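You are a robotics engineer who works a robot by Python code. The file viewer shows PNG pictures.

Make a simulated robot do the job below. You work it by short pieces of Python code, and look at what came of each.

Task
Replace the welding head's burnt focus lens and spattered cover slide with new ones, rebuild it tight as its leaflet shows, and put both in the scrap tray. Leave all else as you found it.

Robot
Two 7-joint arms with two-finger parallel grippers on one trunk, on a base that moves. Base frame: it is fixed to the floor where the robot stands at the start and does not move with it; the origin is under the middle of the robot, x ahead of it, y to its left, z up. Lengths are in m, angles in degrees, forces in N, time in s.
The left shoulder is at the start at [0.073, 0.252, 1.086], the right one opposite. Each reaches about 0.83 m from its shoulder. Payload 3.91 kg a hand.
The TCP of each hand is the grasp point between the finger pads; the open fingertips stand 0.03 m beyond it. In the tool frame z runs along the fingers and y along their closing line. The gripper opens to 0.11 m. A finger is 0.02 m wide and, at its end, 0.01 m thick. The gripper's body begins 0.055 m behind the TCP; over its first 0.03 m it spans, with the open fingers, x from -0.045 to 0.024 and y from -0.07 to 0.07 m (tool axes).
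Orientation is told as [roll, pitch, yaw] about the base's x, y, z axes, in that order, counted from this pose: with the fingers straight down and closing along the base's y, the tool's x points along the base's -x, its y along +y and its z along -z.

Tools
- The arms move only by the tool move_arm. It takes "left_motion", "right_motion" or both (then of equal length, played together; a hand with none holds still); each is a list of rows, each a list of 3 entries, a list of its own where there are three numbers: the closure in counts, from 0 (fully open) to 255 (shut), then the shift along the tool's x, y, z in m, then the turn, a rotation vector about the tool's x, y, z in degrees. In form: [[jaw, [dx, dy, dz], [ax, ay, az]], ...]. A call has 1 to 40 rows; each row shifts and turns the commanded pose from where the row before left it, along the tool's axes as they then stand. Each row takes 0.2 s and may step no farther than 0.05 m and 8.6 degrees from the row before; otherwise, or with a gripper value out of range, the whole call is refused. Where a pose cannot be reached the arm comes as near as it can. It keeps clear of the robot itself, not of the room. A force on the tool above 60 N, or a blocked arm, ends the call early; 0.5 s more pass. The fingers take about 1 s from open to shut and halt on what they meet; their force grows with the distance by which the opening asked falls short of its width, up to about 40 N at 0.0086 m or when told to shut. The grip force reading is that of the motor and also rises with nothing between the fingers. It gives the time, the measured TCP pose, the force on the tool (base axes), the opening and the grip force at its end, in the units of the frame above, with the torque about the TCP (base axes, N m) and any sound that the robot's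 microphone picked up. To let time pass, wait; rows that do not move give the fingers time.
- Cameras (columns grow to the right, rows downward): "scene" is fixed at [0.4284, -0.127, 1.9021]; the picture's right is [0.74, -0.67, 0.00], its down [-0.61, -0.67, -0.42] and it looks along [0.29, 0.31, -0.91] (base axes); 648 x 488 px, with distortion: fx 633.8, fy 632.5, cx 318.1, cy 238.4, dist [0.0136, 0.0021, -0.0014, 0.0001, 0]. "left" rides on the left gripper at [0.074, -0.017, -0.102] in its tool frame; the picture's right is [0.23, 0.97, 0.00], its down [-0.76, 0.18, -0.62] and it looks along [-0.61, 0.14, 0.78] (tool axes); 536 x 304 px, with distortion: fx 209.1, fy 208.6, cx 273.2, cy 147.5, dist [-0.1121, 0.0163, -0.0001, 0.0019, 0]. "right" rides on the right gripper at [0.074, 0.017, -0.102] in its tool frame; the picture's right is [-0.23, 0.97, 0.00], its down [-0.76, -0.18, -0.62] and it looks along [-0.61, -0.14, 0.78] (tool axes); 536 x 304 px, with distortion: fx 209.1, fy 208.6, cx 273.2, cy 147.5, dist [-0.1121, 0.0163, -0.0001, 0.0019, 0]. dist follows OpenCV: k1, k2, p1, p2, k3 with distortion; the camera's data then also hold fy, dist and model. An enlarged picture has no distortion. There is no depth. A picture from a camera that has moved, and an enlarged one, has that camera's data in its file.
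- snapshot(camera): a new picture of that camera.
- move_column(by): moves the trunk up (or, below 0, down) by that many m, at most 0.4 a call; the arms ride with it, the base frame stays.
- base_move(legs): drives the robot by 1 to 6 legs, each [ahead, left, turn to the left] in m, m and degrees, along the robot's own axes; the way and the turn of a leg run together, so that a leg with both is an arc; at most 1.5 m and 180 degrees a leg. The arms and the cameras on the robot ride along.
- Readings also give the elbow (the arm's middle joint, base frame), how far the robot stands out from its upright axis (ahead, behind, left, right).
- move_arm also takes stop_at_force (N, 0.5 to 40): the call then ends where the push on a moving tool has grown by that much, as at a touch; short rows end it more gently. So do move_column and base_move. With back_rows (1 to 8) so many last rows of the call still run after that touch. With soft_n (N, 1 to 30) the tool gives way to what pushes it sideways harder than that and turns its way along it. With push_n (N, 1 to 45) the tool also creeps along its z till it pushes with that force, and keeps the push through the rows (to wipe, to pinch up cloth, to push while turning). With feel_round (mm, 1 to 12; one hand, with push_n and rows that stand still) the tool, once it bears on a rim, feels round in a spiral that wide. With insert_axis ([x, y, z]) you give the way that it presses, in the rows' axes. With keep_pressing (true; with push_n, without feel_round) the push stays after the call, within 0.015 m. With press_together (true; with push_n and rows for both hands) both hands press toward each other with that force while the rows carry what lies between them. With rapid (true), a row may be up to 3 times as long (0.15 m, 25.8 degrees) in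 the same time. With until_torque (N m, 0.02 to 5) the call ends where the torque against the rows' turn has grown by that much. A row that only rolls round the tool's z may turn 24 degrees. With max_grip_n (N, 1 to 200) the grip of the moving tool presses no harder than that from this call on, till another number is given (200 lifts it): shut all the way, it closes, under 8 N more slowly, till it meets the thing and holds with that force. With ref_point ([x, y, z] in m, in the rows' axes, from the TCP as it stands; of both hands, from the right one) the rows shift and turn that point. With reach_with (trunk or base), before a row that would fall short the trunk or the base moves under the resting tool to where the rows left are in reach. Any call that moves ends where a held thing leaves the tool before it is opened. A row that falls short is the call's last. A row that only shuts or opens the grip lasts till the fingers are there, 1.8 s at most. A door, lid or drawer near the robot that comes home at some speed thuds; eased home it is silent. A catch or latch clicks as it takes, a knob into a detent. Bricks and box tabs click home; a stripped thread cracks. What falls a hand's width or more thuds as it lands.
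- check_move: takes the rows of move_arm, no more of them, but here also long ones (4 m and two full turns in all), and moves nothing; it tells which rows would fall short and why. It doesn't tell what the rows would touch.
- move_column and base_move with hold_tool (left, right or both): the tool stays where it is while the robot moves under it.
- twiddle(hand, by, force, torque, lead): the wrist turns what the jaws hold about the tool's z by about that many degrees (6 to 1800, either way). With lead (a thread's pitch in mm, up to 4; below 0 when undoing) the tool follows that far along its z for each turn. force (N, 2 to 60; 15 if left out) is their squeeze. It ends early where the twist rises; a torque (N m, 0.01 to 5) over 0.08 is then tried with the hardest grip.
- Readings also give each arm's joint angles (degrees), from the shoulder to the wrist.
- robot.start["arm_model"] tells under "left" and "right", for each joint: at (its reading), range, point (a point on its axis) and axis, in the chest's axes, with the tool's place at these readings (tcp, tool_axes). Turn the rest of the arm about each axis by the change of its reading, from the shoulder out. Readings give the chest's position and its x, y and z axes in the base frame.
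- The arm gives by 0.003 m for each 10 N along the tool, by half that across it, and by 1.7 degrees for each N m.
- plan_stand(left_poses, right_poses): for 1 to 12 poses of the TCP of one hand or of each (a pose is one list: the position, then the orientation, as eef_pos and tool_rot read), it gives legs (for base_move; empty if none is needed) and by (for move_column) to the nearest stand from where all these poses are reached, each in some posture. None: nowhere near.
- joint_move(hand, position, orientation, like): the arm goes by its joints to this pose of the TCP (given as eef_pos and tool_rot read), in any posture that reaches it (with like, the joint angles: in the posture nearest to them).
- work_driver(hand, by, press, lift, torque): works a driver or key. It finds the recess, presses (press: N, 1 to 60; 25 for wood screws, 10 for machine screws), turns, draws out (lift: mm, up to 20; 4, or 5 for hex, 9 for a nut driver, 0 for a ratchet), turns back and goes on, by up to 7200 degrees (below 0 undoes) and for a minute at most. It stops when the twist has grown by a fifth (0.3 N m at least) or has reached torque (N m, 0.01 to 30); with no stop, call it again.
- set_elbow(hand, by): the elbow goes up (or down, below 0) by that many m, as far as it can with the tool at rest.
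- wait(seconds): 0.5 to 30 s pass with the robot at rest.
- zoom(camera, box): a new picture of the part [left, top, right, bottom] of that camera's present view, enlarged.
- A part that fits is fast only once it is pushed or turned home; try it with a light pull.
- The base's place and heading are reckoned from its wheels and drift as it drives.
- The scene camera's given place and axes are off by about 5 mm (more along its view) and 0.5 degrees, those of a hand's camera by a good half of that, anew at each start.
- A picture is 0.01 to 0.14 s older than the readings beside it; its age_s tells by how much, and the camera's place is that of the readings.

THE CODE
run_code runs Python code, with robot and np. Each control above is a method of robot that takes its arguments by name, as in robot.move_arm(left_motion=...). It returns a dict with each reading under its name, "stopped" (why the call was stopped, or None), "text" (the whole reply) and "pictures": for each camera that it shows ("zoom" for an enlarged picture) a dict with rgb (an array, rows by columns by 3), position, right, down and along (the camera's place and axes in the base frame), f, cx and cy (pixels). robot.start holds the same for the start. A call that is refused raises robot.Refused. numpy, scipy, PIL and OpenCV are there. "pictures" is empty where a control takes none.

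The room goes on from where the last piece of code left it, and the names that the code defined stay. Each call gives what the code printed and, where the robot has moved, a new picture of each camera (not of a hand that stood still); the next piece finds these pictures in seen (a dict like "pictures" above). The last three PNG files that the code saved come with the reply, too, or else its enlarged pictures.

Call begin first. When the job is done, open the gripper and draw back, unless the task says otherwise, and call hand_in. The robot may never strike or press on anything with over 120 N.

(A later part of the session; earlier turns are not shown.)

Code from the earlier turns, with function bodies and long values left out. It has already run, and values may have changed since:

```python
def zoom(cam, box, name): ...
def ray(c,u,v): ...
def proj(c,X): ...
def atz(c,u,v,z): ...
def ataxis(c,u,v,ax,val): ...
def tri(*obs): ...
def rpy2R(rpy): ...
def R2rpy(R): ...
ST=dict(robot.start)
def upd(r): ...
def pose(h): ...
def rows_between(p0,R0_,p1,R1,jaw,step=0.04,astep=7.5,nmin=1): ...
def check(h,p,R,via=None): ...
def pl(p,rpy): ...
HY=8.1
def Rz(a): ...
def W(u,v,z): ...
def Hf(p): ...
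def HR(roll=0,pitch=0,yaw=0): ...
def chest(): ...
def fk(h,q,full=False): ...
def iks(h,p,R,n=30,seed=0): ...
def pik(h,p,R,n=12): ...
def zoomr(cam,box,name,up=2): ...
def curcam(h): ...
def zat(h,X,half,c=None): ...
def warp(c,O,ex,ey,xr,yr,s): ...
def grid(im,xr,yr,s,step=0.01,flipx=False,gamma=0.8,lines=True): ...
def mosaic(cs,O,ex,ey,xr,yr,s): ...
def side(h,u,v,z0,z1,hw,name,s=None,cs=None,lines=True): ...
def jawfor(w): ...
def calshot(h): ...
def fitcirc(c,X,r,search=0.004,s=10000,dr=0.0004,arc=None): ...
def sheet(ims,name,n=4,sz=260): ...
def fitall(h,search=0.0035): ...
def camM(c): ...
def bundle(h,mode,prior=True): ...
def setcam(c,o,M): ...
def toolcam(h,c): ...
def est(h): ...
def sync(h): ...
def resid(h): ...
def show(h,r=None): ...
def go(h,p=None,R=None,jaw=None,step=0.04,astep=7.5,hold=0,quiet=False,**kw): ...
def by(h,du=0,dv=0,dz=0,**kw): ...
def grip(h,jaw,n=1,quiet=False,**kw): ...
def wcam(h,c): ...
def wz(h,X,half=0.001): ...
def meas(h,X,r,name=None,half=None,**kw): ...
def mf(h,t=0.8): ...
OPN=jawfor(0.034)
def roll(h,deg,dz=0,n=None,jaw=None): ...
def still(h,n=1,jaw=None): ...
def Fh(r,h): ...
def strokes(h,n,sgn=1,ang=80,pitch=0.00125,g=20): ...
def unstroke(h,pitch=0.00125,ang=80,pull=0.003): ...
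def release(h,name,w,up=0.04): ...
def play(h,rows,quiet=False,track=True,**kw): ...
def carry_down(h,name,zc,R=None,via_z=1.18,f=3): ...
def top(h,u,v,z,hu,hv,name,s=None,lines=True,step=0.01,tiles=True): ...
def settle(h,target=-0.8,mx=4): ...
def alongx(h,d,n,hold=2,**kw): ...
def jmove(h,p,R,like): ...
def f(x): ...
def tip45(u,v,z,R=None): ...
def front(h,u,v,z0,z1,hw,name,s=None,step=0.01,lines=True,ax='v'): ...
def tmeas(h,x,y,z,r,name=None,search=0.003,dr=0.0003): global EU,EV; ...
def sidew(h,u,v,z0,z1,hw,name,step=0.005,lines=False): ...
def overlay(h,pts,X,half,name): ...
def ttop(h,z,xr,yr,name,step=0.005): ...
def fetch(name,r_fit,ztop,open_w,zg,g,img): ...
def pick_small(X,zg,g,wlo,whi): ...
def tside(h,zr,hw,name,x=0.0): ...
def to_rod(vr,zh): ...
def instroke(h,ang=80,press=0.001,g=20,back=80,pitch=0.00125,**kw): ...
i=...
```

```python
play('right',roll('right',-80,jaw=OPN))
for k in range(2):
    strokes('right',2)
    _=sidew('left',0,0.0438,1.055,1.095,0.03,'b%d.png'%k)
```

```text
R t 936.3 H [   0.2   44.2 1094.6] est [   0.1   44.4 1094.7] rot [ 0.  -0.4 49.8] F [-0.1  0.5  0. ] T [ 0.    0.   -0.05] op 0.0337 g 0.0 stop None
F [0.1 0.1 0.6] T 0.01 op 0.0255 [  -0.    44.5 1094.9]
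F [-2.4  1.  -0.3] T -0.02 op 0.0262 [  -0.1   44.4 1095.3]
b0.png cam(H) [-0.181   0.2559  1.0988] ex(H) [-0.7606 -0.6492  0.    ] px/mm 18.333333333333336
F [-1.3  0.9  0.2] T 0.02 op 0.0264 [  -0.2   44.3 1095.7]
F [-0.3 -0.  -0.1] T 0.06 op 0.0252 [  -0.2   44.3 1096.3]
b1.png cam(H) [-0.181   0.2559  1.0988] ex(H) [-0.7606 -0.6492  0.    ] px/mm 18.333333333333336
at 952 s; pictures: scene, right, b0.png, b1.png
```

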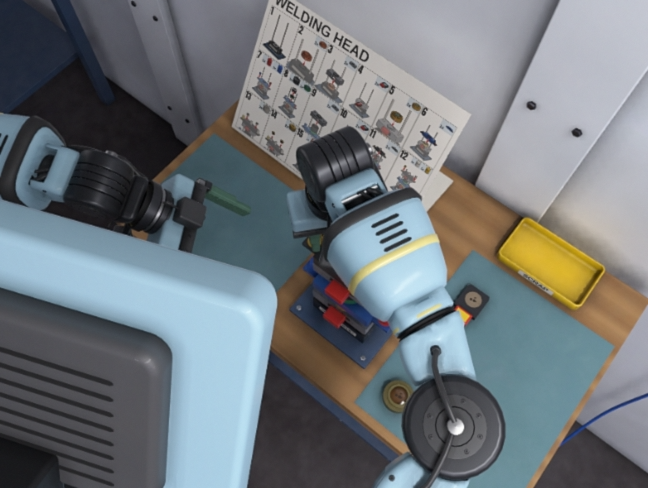

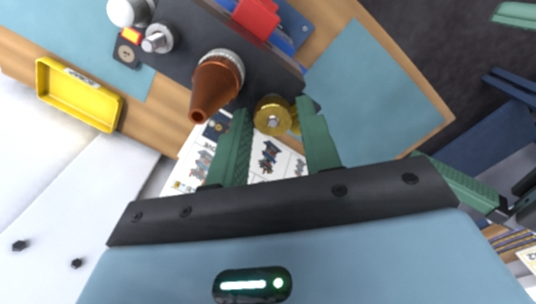

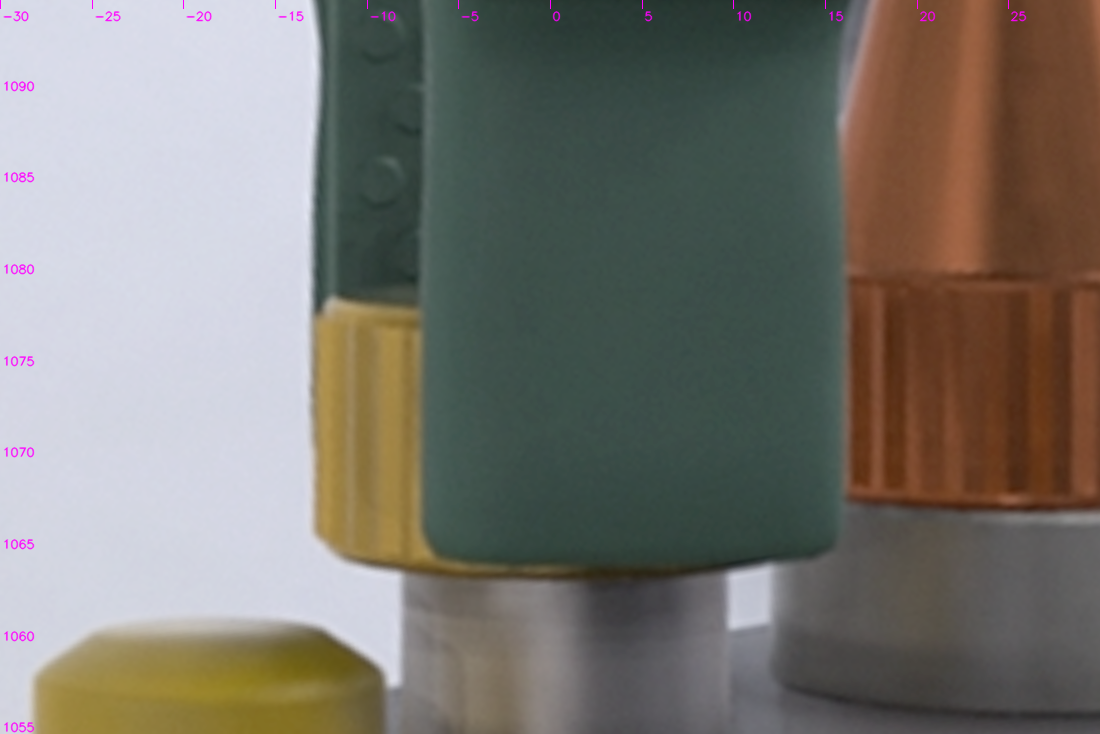

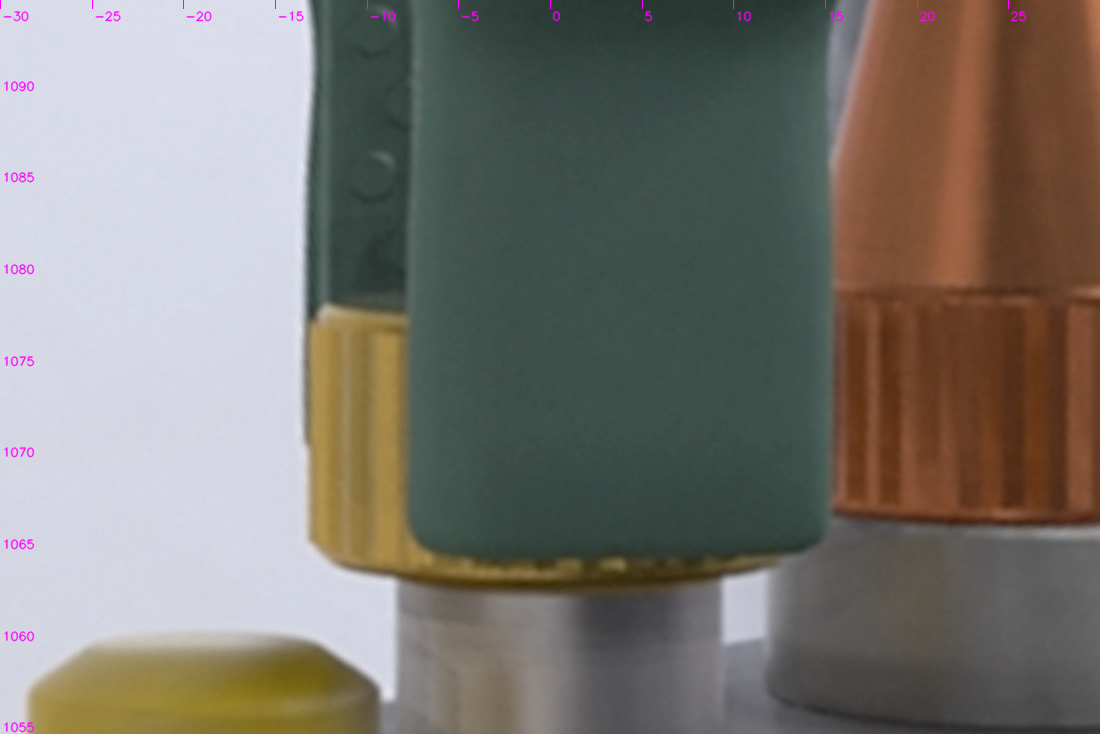

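```python
NUTL=est('right')[0].copy()
play('right',roll('right',40,jaw=OPN),quiet=True)
by('right',dz=0.03,step=0.007,quiet=True); by('right',dz=0.045,step=0.02,quiet=True)
X=fetch('nutR',0.0127,0.835,0.040,0.854,20,'c.png')
pick_small(X,0.8545,20,0.024,0.028)
to_rod(-0.0448,1.118)
```

```text
R t 962.7 H [ -65.1 -274.8  880.3] est [ -64.8 -274.9  880.1] rot [ 0.2  0.  90.3] F [ 0.4  0.8 -0.1] T [ 0.04 -0.01  0.  ] op 0.0409 g 0.1 stop None
circle at H [ -65.37 -275.37  835.  ] r 12.85 rel. TCP [ -0.53  -0.46 -45.12]
R t 964.9 H [ -66.7 -276.   854.1] est [ -65.4 -275.5  854.5] rot [-0.1  0.1 89.7] F [0.7 0.1 0.8] T [-0.01 -0.02  0.  ] op 0.0409 g 0.1 stop None
R t 966.3 H [ -66.6 -275.9  854.4] est [ -65.4 -275.5  854.5] rot [-0.1  0.1 89.7] F [-0.2 -0.7  0. ] T [-0.02 -0.04  0.01] op 0.0258 g 18.3 stop None
R t 976.3 H [  -0.1  -44.8 1116.6] est [   0.3  -44.8 1117.8] rot [-0.1  0.1 90.2] F [-0.1 -1.5 -0.4] T [ 0.02  0.03 -0.01] op 0.0258 g 18.0 stop None
a.png cam(H) [-0.181   0.2559  1.0988] ex(H) [-0.8568 -0.5157  0.    ] px/mm 18.333333333333336
b.png px/mm 9.411764705882353 right=+y up=+z(tool)
at 976 s; pictures: scene, right, c.png, a.png, b.png
```

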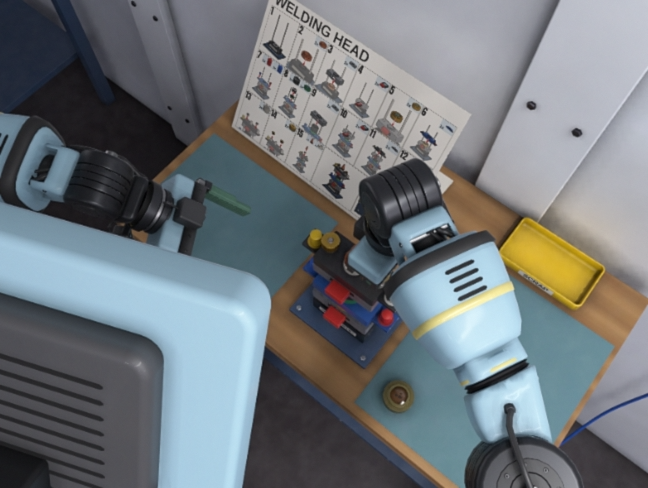

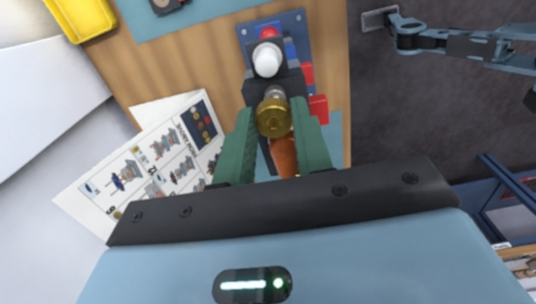

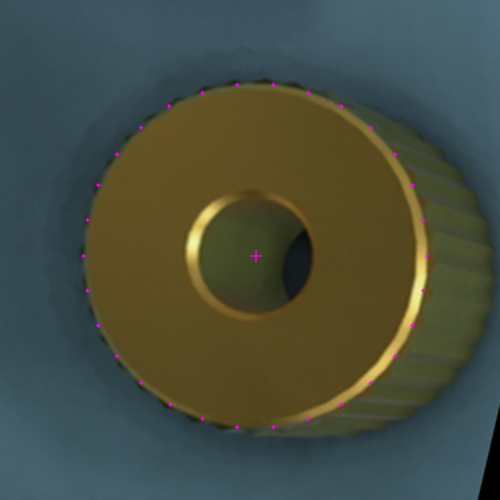

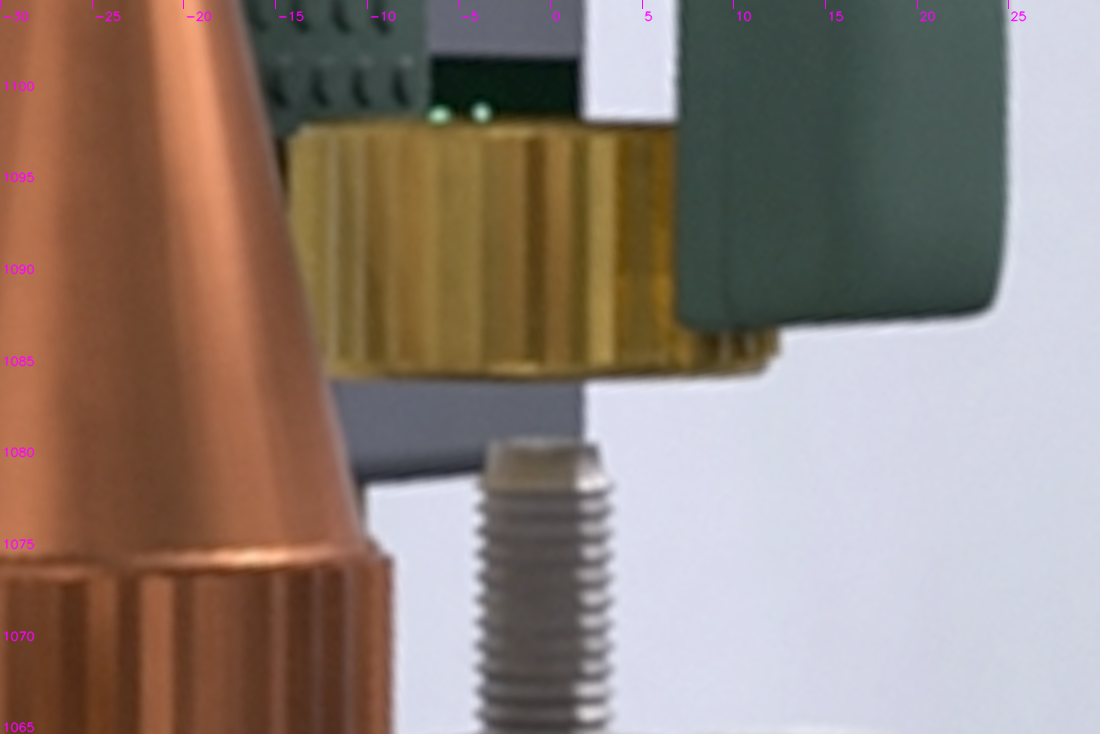

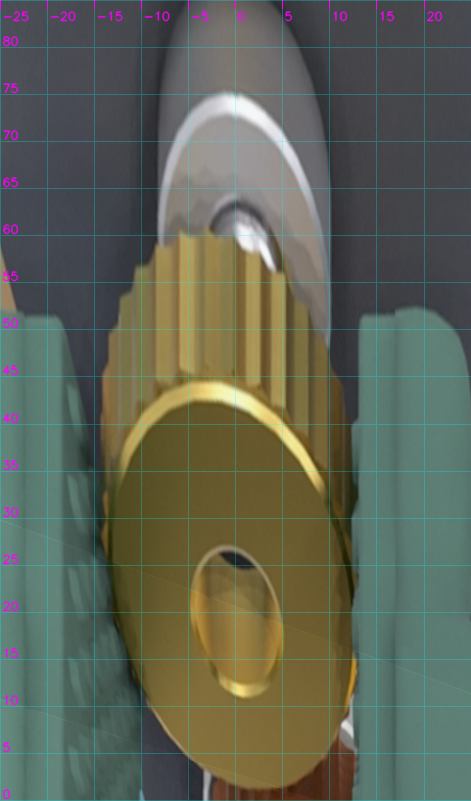

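```python
show('right')
```

```text
R t 976.3 H [  -0.1  -44.8 1116.6] est [   0.3  -44.8 1117.8] rot [-0.1  0.1 90.2] F [-0.1 -1.5 -0.4] T [ 0.02  0.03 -0.01] op 0.0258 g 18.0 stop None
at 976 s; pictures: none, as the robot has not moved
```

```python
by('right',du=-0.0007,hold=2)
sidew('left',0.0,-0.0445,1.06,1.125,0.035,'a.png')
zoom('right',[180,100,380,304],'b.png')
```

```text
R t 977.0 H [   0.8  -45.9 1116.7] est [  -0.2  -44.8 1117.7] rot [-0.1  0.1 90.1] F [ 0.1 -0.5  0.7] T [-0.02  0.03  0.  ] op 0.0258 g 18.2 stop None
a.png cam(H) [-0.181   0.2559  1.0988] ex(H) [-0.8565 -0.5161  0.    ] px/mm 12.307692307692317
at 977 s; pictures: scene, a.png, b.png
```

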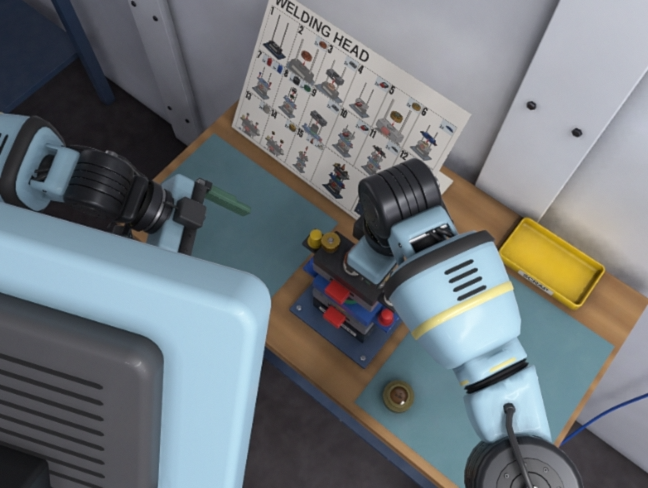

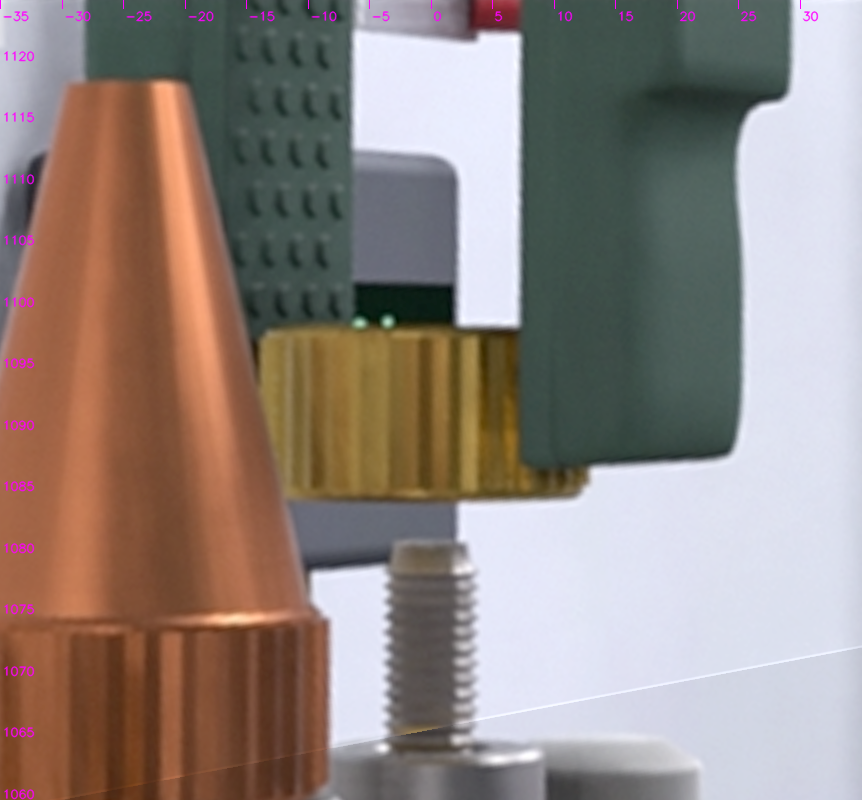

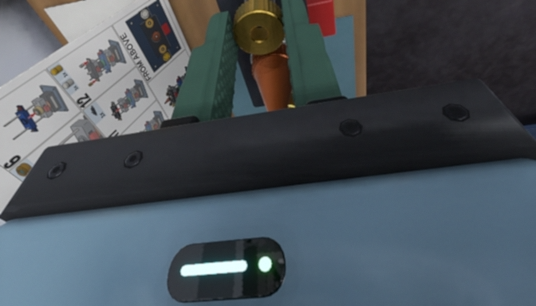

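```python
by('right',du=-0.0004,dv=-0.0002,hold=1)
r=by('right',dz=-0.020,step=0.001,stop_at_force=3)
print(mf('right'))
sidew('left',0.0,-0.0445,1.05,1.115,0.035,'a.png')
```

```text
R t 977.8 H [  -1.2  -45.  1117.1] est [  -0.6  -45.  1117.4] rot [-0.1  0.1 90.2] F [-0.  -0.2 -0.4] T [0.   0.02 0.04] op 0.0258 g 18.1 stop None
R t 981.8 H [  -0.3  -45.3 1101.5] est [  -0.6  -44.9 1101.5] rot [-0.1  0.1 90.2] F [0.6 0.2 0.5] T [-0.02 -0.03  0.01] op 0.0258 g 18.0 stop stopped in row 18 (right hand): the force on the tool changed by as much as was asked; the commanded pose now lies on the row's line, as far along as the tool got
[0.5443 0.2761 0.06  ]
a.png cam(H) [-0.181   0.2559  1.0988] ex(H) [-0.8565 -0.5161  0.    ] px/mm 12.307692307692317
at 983 s; pictures: scene, right, a.png
```

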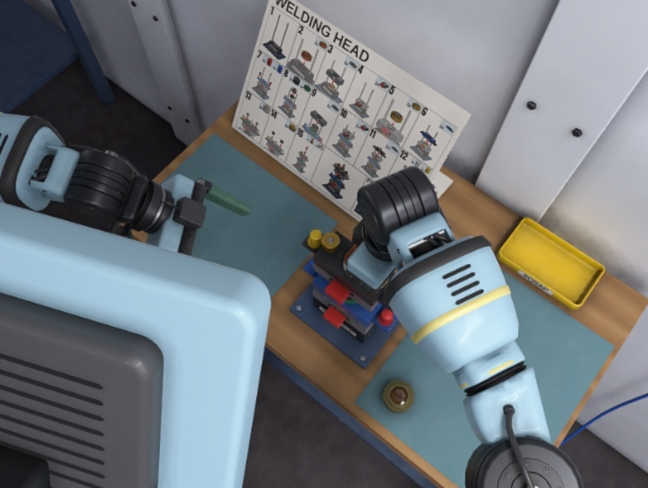

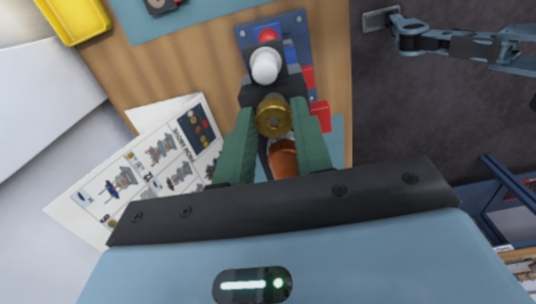

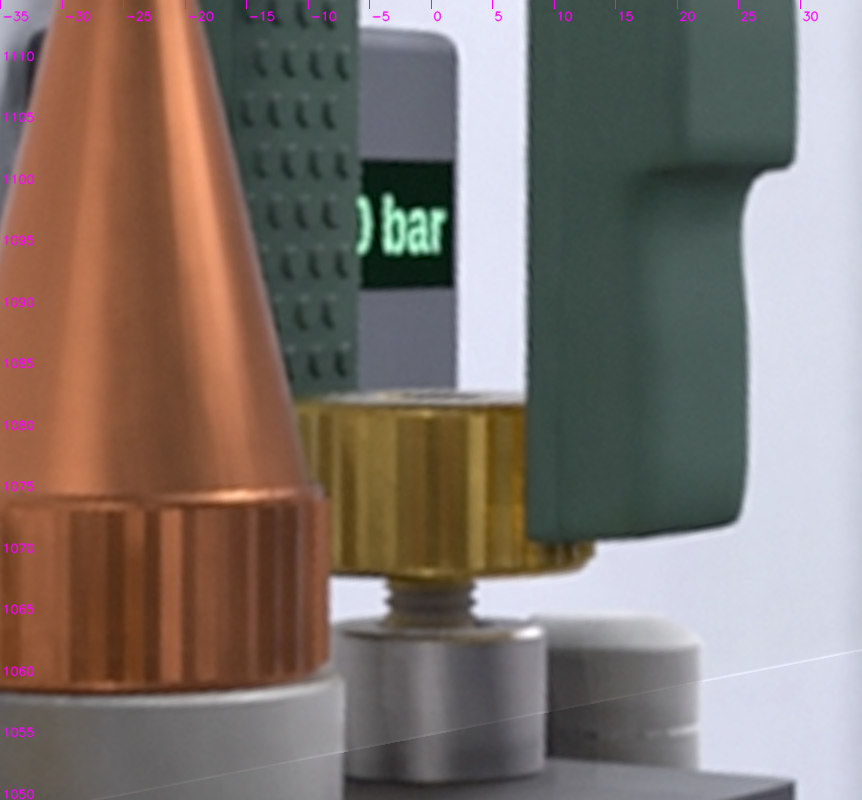

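```python
T,s=instroke('right',ang=40,press=0.0012)
show('right')
if not s:
    by('right',dz=-0.001,quiet=True)
    for i in range(5):
        T,s=instroke('right',press=0.001)
        if s or T>0.15: break
show('right')
sidew('left',0.0,-0.0445,1.05,1.115,0.035,'a.png')
```

```text
F [-1.4  0.6  2.9] T 0.06 op 0.0258  [  -0.6  -45.1 1101.2] 
R t 985.8 H [  -0.8  -45.1 1101.7] est [  -0.6  -45.1 1101.2] rot [  0.   -0.1 130.4] F [-0.5 -0.2  0.5] T [-0.01  0.01 -0.01] op 0.0339 g 0.0 stop None
F [1.  1.5 3. ] T 0.05 op 0.0256  [  -0.4  -45.2 1099.8] 
F [ 0.4 -0.1  4.5] T -0.01 op 0.0263  [  -0.3  -45.4 1099.7] 
F [-1.  1.  3.] T 0.07 op 0.0257  [  -0.3  -45.3 1099.5] 
F [0.9 3.  2.2] T 0.03 op 0.0258  [  -0.2  -45.2 1099.3] 
F [2.1 2.  2.8] T 0.02 op 0.0265  [  -0.3  -44.9 1099.2] 
R t 1007.2 H [  -0.6  -43.8 1099.4] est [  -0.3  -44.9 1099.2] rot [ -0.1  -0.1 130.1] F [-0.6 -0.3  0.2] T [-0.01  0.   -0.05] op 0.0342 g 0.0 stop None
a.png cam(H) [-0.181   0.2559  1.0988] ex(H) [-0.8565 -0.5161  0.    ] px/mm 12.307692307692317
at 1007 s; pictures: scene, right, a.png
```

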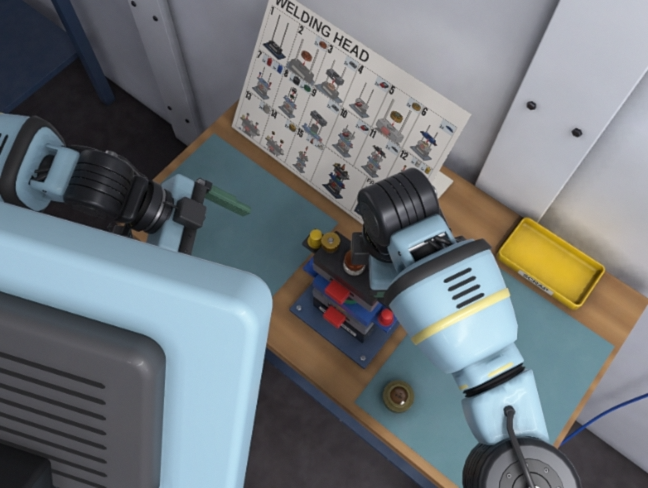

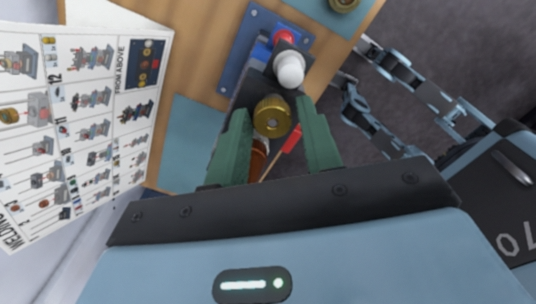

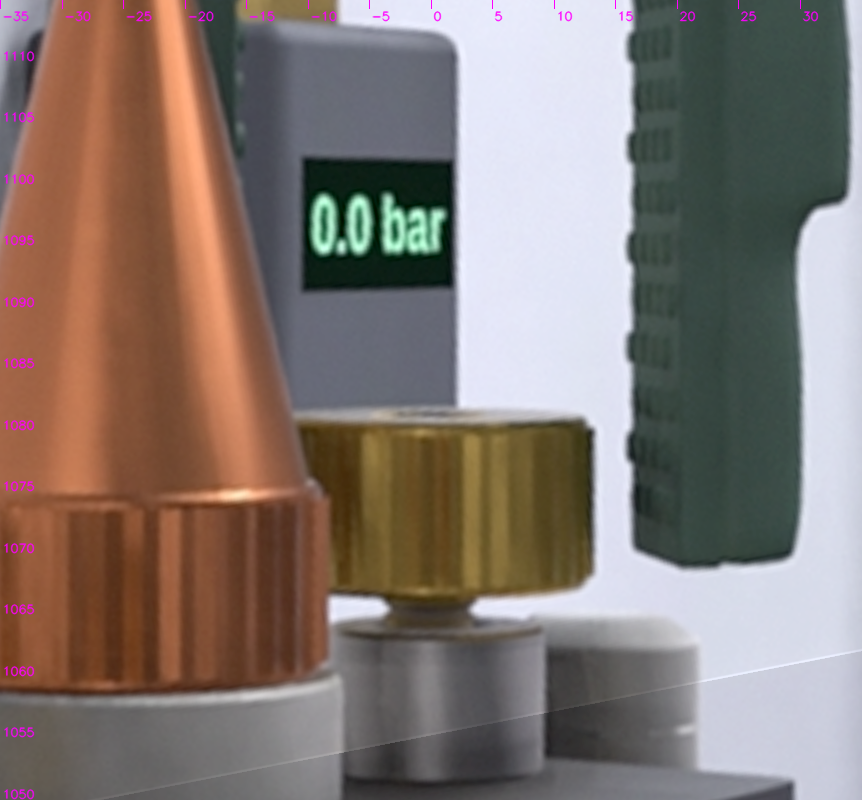

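```python
for i in range(9):
    T,s=instroke('right',press=0)
    if s or T>0.15: break
show('right')
sidew('left',0.0,-0.0445,1.04,1.095,0.035,'a.png')
```

```text
F [1.4 2.5 0.3] T 0.05 op 0.0261  [  -0.   -44.9 1098.8] 
F [-0.5  0.6  2.1] T 0.06 op 0.0258  [   0.1  -44.9 1098.4] 
F [0.9 2.7 0.1] T 0.04 op 0.0263  [   0.1  -44.7 1098. ] 
F [0.3 0.9 1.2] T 0.02 op 0.0260  [   0.   -44.8 1097.6] 
F [-0.6  1.1  0.1] T -0.02 op 0.0256  [   0.   -44.8 1097.1] 
F [-1.2  1.   0.6] T 0.01 op 0.0263  [   0.1  -44.8 1096.8] 
F [ 1.8  2.7 -0.2] T 0.01 op 0.0260  [   0.2  -45.  1096.3] 
F [-1.   0.  -0.2] T 0.05 op 0.0255  [   0.3  -45.3 1095.7] 
F [2.1 2.3 0.3] T 0.01 op 0.0261  [   0.1  -45.3 1095.4] 
R t 1040.3 H [  -0.3  -45.  1095.2] est [   0.1  -45.3 1095.4] rot [  0.2   0.1 130.3] F [-0.2  0.3  0.5] T [0.   0.01 0.02] op 0.0343 g 0.1 stop None
a.png cam(H) [-0.181   0.2559  1.0988] ex(H) [-0.8565 -0.5161  0.    ] px/mm 14.545454545454563
at 1040 s; pictures: scene, right, a.png
```

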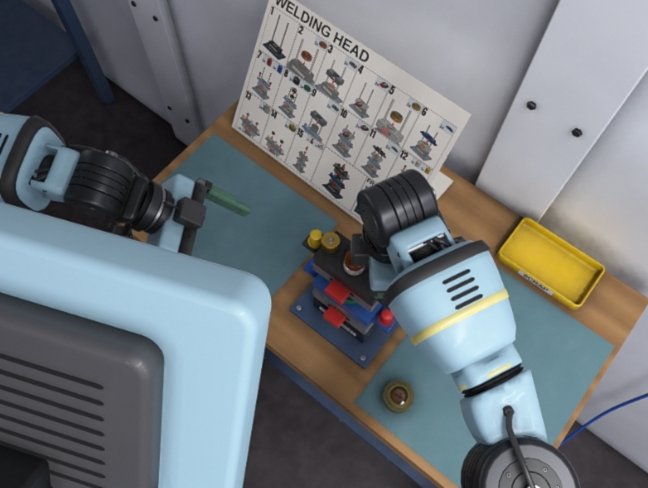

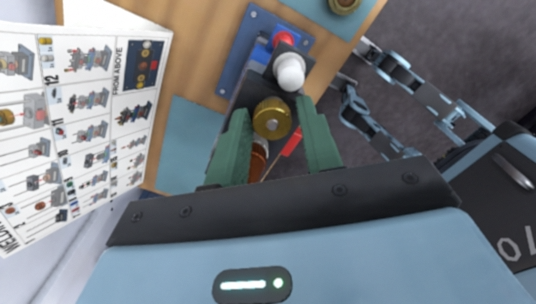

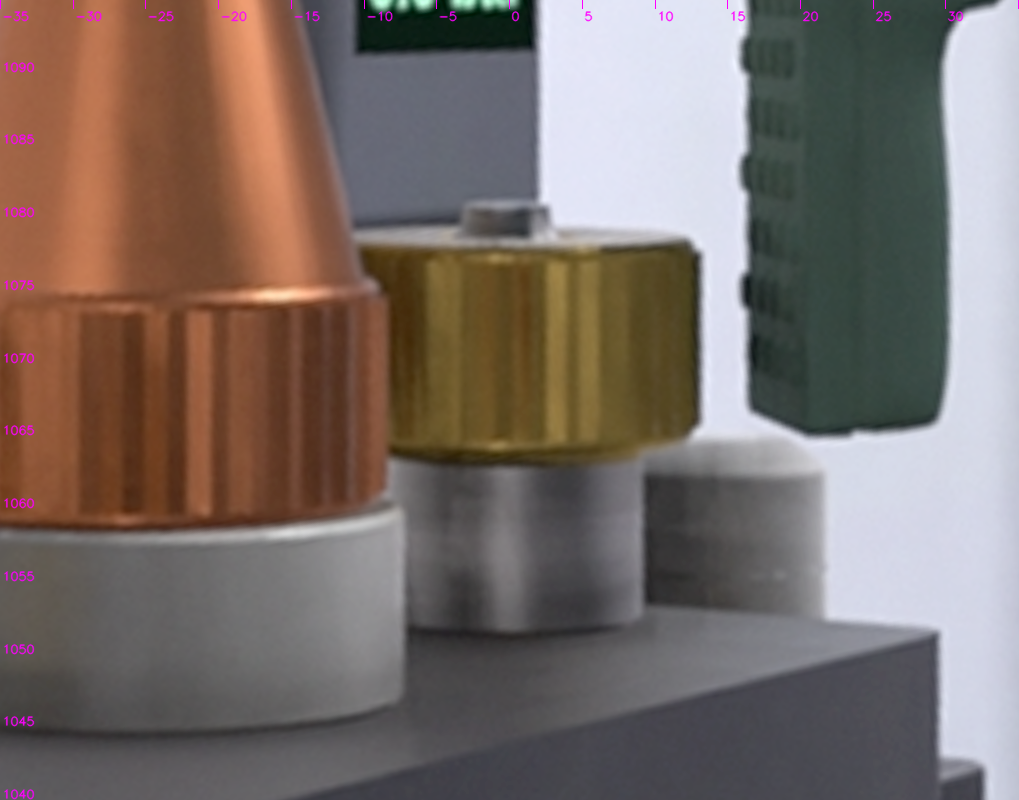

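```python
by('right',dz=0.0005,quiet=True)
for i in range(2):
    T,s=instroke('right',press=0,pitch=0)
    if s or T>0.15: break
show('right')
sidew('left',0.0,-0.0445,1.05,1.09,0.025,'a.png',step=0.002)
sidew('left',0.0,0.0442,1.05,1.09,0.025,'b.png',step=0.002)
sidew('left',0.0,0.0,0.99,1.09,0.08,'c.png',step=0.01)
```

```text
F [-0.8  0.3  0.2] T 0.05 op 0.0260  [   0.1  -45.4 1095.9] 
F [0.  0.3 0.2] T -0.02 op 0.0255  [  -0.   -45.3 1095.7] 
R t 1048.3 H [  -0.6  -44.4 1095.6] est [  -0.   -45.3 1095.7] rot [  0.   -0.1 130.5] F [ 0.8 -0.2  0.2] T [-0.02  0.   -0.02] op 0.0337 g 0.0 stop None
a.png cam(H) [-0.181   0.2559  1.0988] ex(H) [-0.8565 -0.5161  0.    ] px/mm 19.999999999999982
b.png cam(H) [-0.181   0.2559  1.0988] ex(H) [-0.76   -0.6499  0.    ] px/mm 19.999999999999982
c.png cam(H) [-0.181   0.2559  1.0988] ex(H) [-0.8164 -0.5775  0.    ] px/mm 6.875
at 1048 s; pictures: scene, a.png, b.png, c.png
```

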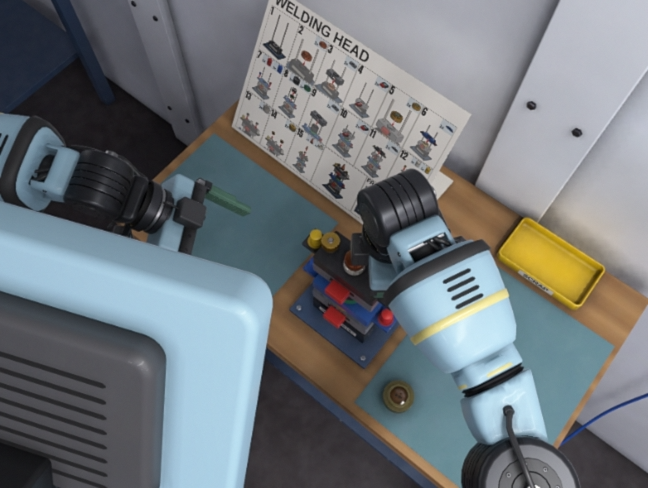

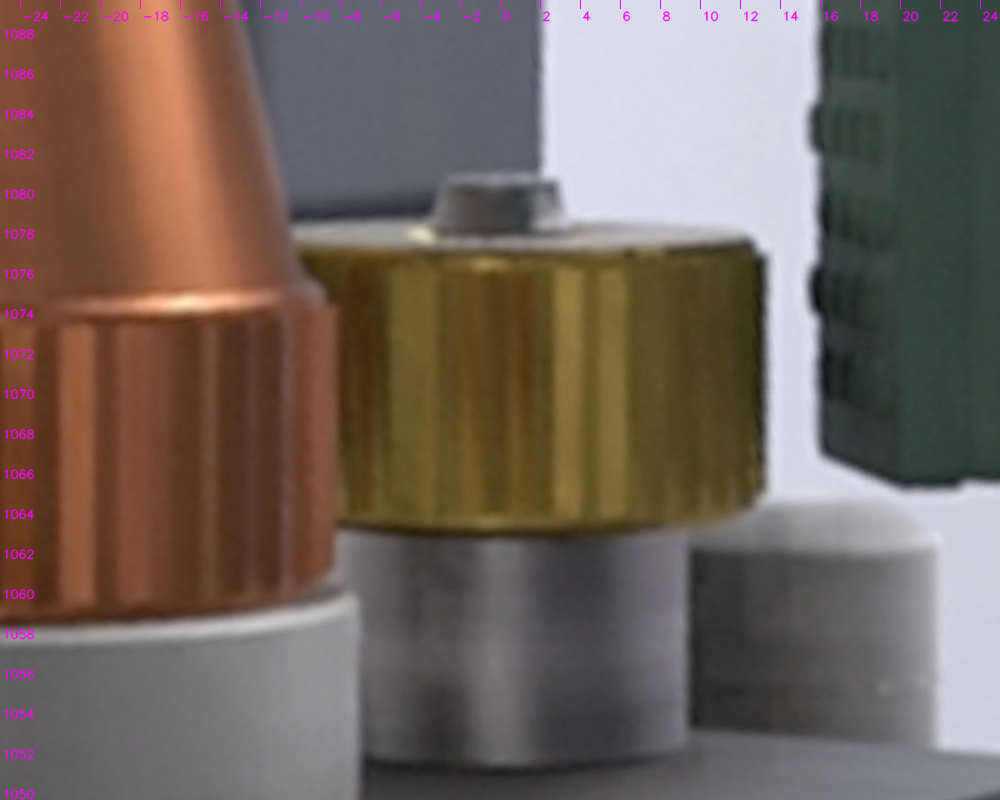

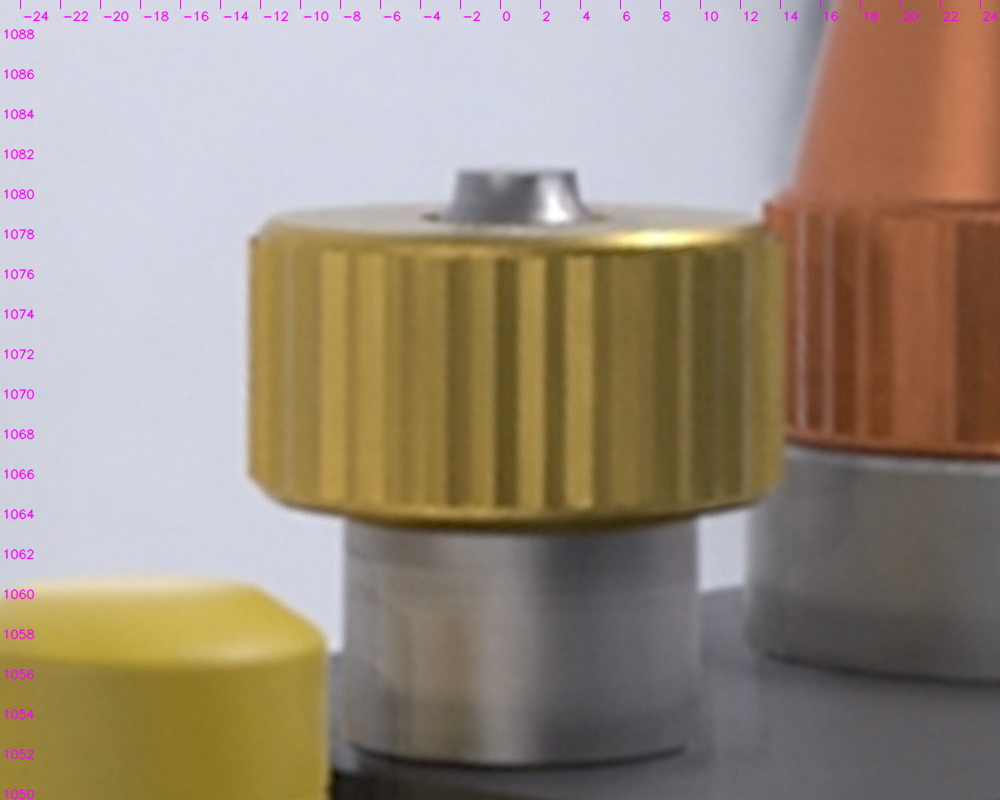

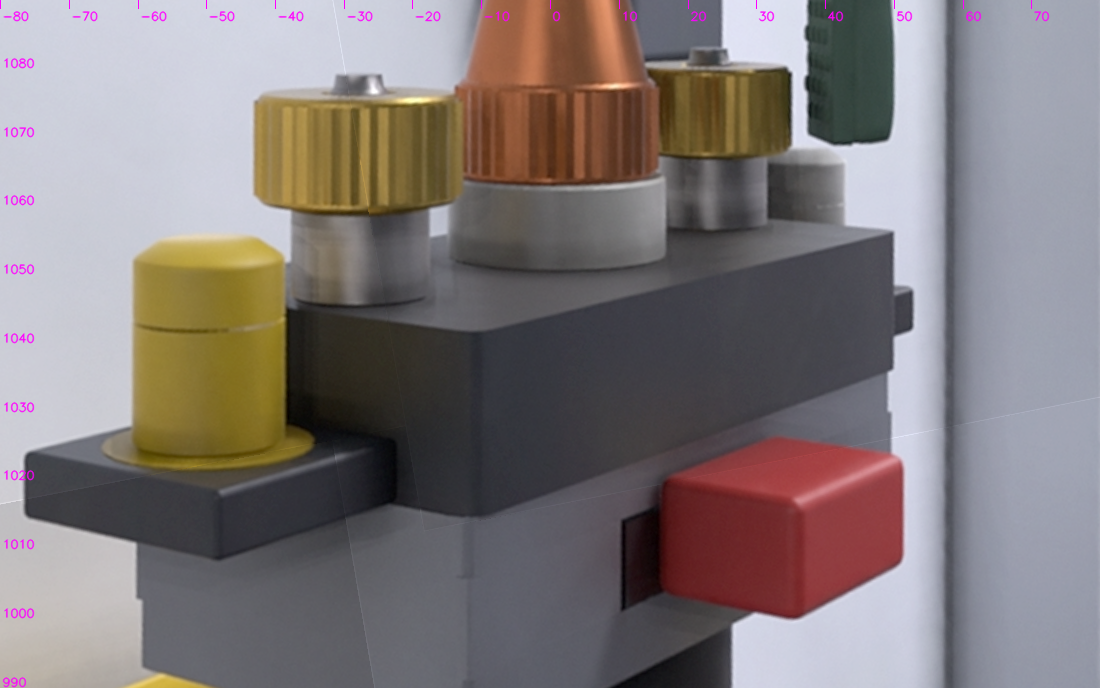

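```python
T,s=instroke('right',ang=40,press=0,pitch=0,back=0) if False else (0,False)
r=play('right',still('right',1,255)+roll('right',-40,jaw=255)+still('right',2,255),quiet=True,track=False,max_grip_n=20); show('right',r)
grip('right',OPN,2,quiet=True)
NUTR=W(0.0,-0.0450,1.0955)
print(Hf(NUTL) if np.size(NUTL)==3 else NUTL)
by('right',dz=0.07,step=0.02)
go('right',W(0,0.0442,1.166),HR(0,0,90),step=0.025)
go('right',W(0,0.0442,1.125),HR(0,0,90),step=0.015,hold=2)
sidew('left',0.0,0.0442,1.05,1.125,0.04,'b.png',step=0.005)
```

```text
R t 1049.9 H [  -0.3  -44.1 1095.4] est [  -0.   -45.3 1095.7] rot [-0.1  0.  90.2] F [3.4 2.1 0.3] T [-0.03  0.02  0.06] op 0.0262 g 18.4 stop None
[-0.0002  0.0443  1.0963]
R t 1052.1 H [   0.4  -45.7 1166.1] est [  -0.1  -45.5 1165.8] rot [-0.2 -0.1 90.3] F [-0.8  0.3 -0.5] T [-0.   -0.02  0.02] op 0.0342 g 0.1 stop None
R t 1053.3 H [  -0.6   44.7 1166.4] est [  -0.1   44.2 1166.3] rot [ 0.2  0.1 89.8] F [-0.7 -0.8 -0.4] T [-0.02  0.01 -0.03] op 0.0342 g 0.0 stop None
R t 1054.3 H [  -0.4   45.2 1125.6] est [  -0.1   44.5 1125.1] rot [ 0.1  0.  89.8] F [-0.  -0.2  0.9] T [-0.02  0.02  0.01] op 0.0342 g 0.0 stop None
b.png cam(H) [-0.181   0.2559  1.0988] ex(H) [-0.76   -0.6499  0.    ] px/mm 10.666666666666673
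at 1054 s; pictures: scene, right, b.png
```

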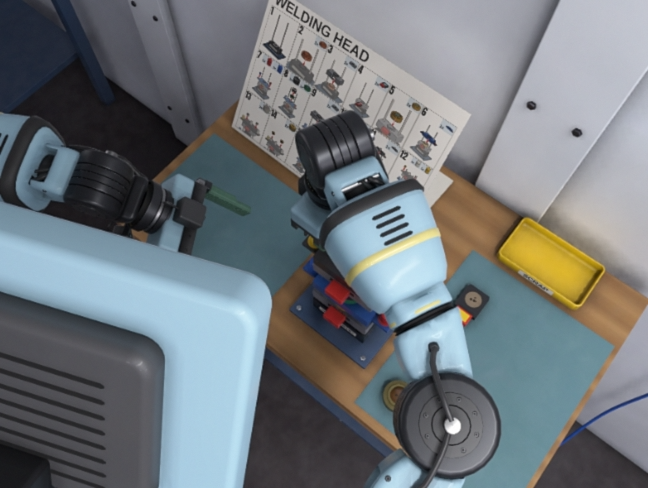

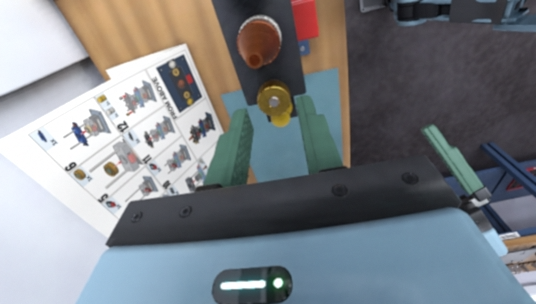

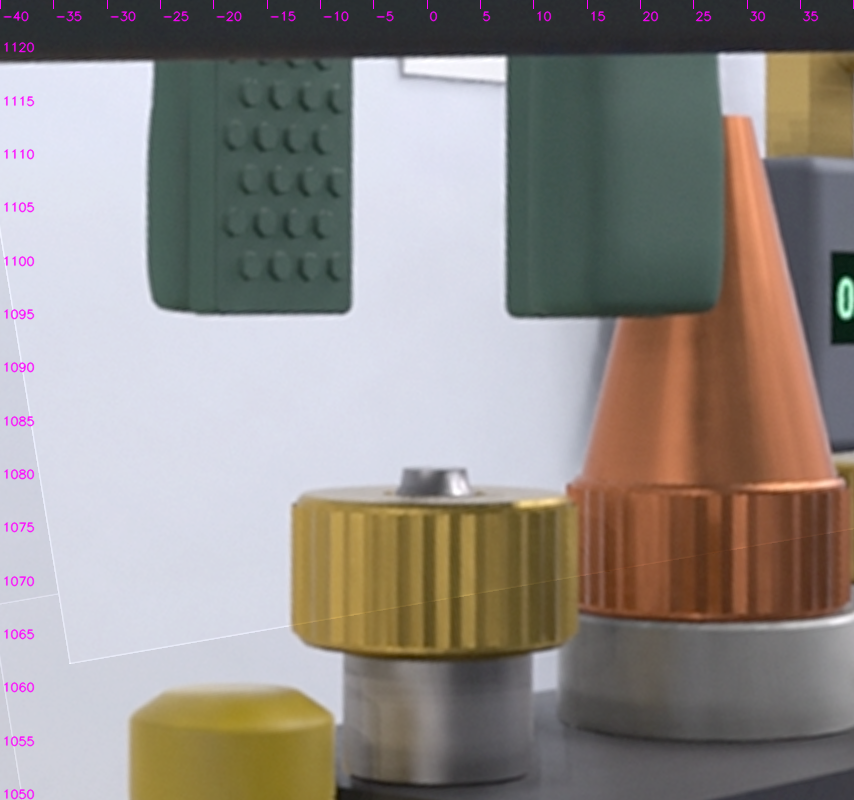

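```python
go('right',W(0,0.0443,1.0955),HR(0,0,90),step=0.008,hold=1)
play('right',roll('right',40,jaw=OPN))
def tstroke(h,total=80,st=10,Tmax=0.2,g=200,back=True):
    r=play(h,still(h,2,255),quiet=True,track=False,max_grip_n=g); a=0; out=[]
    while a<total-1e-6:
        r=play(h,roll(h,-st,jaw=255)+still(h,3,255),quiet=True,track=False); a+=st
        T=r[h+'_ft_torque'][2]; e=R2rpy(pose(h)[1])[2]-HY
        print(a,'T %.2f'%T,'yaw %.1f'%e,'F',np.round(Fh(r,h),1),'op',r[h+'_opening'],'g',r[h+'_grip_force'],r['stopped'] or '')
        for l in r['text'].split('\n'):
            if any(w in l.lower() for w in('sound','heard','microphone','click','crack')): print('   !',l)
        if r['stopped'] or T>=Tmax: break
    if back and not r['stopped']:
        play(h,still(h,2,OPN)+roll(h,a,jaw=OPN),quiet=True)
    return a,T
T,s=instroke('right',press=0,pitch=0)
if T<0.1: print(tstroke('right',80,20,0.15))
sidew('left',0.0,0.0442,1.05,1.09,0.025,'b.png',step=0.002)
sidew('left',0.0,0.0,0.99,1.09,0.08,'c.png',step=0.01)
```

```text
R t 1055.5 H [  -0.4   44.5 1094.7] est [  -0.1   44.5 1095.5] rot [ 0.1  0.  89.8] F [ 0.3 -0.  -0.6] T [-0.03  0.03  0.01] op 0.0342 g 0.1 stop None
R t 1056.2 H [  -0.6   44.9 1094.3] est [  -0.1   44.6 1095.4] rot [  0.1  -0.2 129.9] F [-0.   0.4 -0.1] T [-0.01  0.02  0.06] op 0.0342 g 0.0 stop None
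F [-1.9 -1.4 -0.2] T 0.01 op 0.0256  [  -0.1   44.4 1095.3] 
20 T 0.02 yaw 109.9 F [-2.5 -2.  -0.2] op 0.0259 g 40.3 
40 T 0.05 yaw 89.7 F [-2.7 -2.2 -0.1] op 0.0259 g 40.0 
60 T 0.03 yaw 70.0 F [-2.7 -1.8 -0. ] op 0.0259 g 39.7 
80 T 0.05 yaw 49.9 F [-2.4 -1.5  0.1] op 0.0259 g 40.2 
(80, 0.05)
b.png cam(H) [-0.181   0.2559  1.0988] ex(H) [-0.76   -0.6499  0.    ] px/mm 19.999999999999982
c.png cam(H) [-0.181   0.2559  1.0988] ex(H) [-0.8164 -0.5775  0.    ] px/mm 6.875
at 1067 s; pictures: scene, right, b.png, c.png
```

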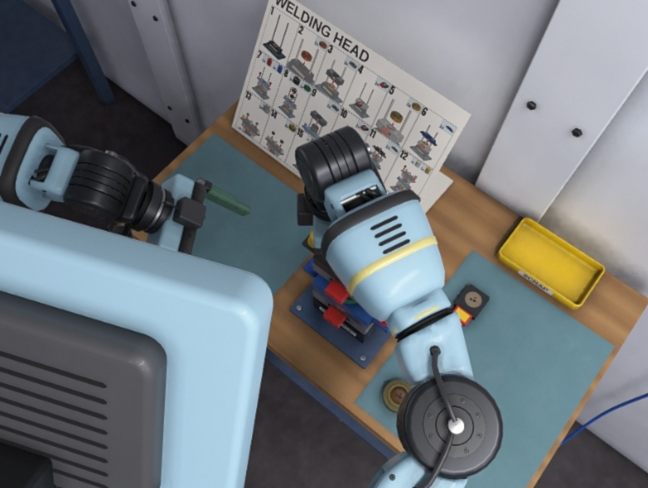

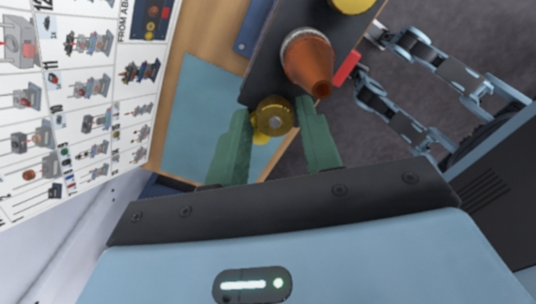

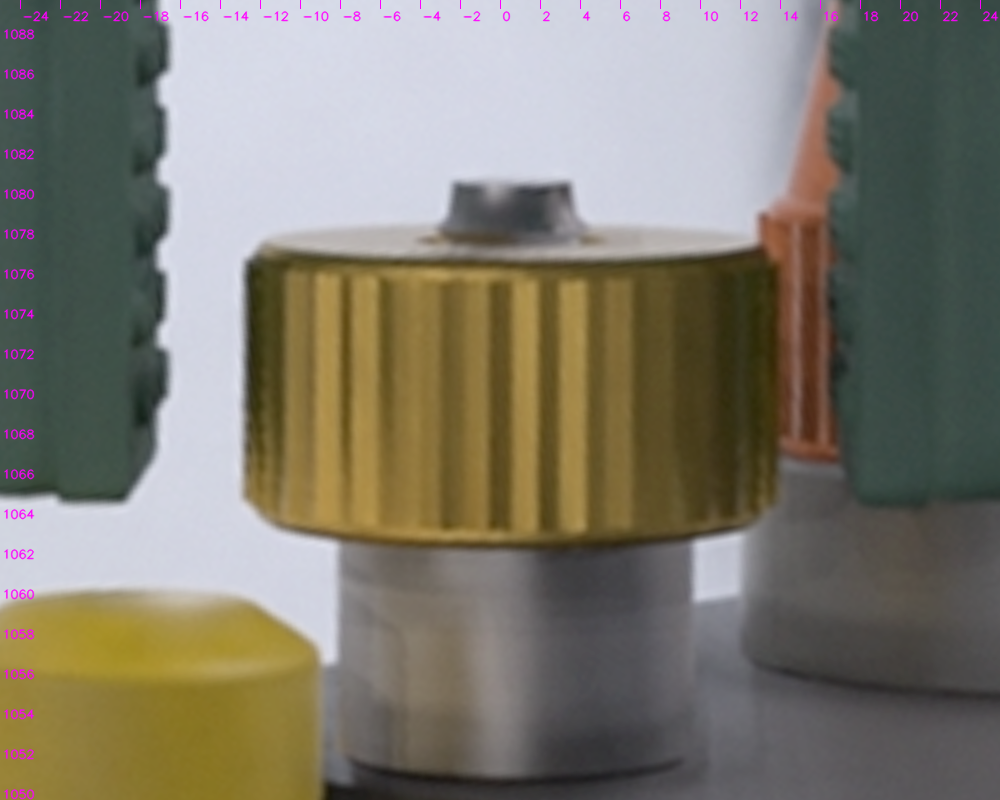

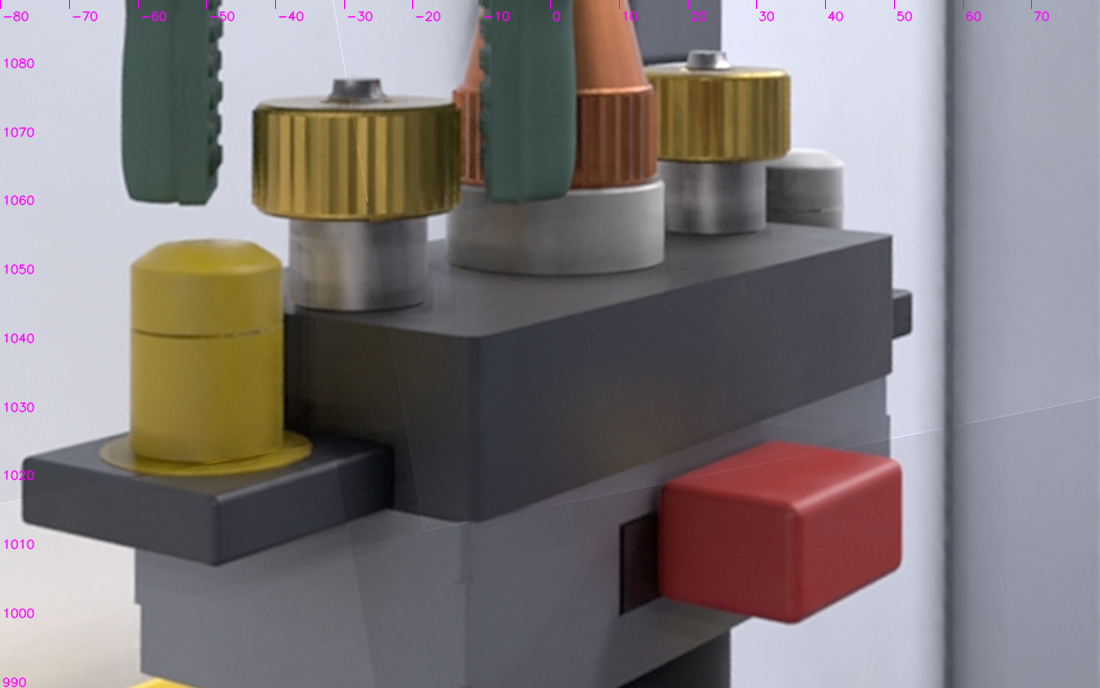

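```python
print(tstroke('right',60,10,0.18))
sidew('left',0.0,0.0,0.99,1.09,0.08,'c.png',step=0.01)
```

```text
10 T 0.07 yaw 119.8 F [-2.6 -1.6  1.1] op 0.0256 g 40.3 
20 T 0.08 yaw 110.2 F [-3.1 -2.   0.7] op 0.0256 g 39.9 
30 T 0.04 yaw 100.0 F [-3.1 -2.1 -0.5] op 0.0256 g 40.1 
40 T 0.07 yaw 90.0 F [-3.  -1.9  0.2] op 0.0256 g 39.7 
50 T 0.07 yaw 79.8 F [-2.7 -1.9  0.2] op 0.0256 g 40.1 
60 T 0.06 yaw 69.9 F [-3. -2.  0.] op 0.0256 g 39.5 
(60, 0.06)
c.png cam(H) [-0.181   0.2559  1.0988] ex(H) [-0.8164 -0.5775  0.    ] px/mm 6.875
at 1076 s; pictures: scene, c.png
```

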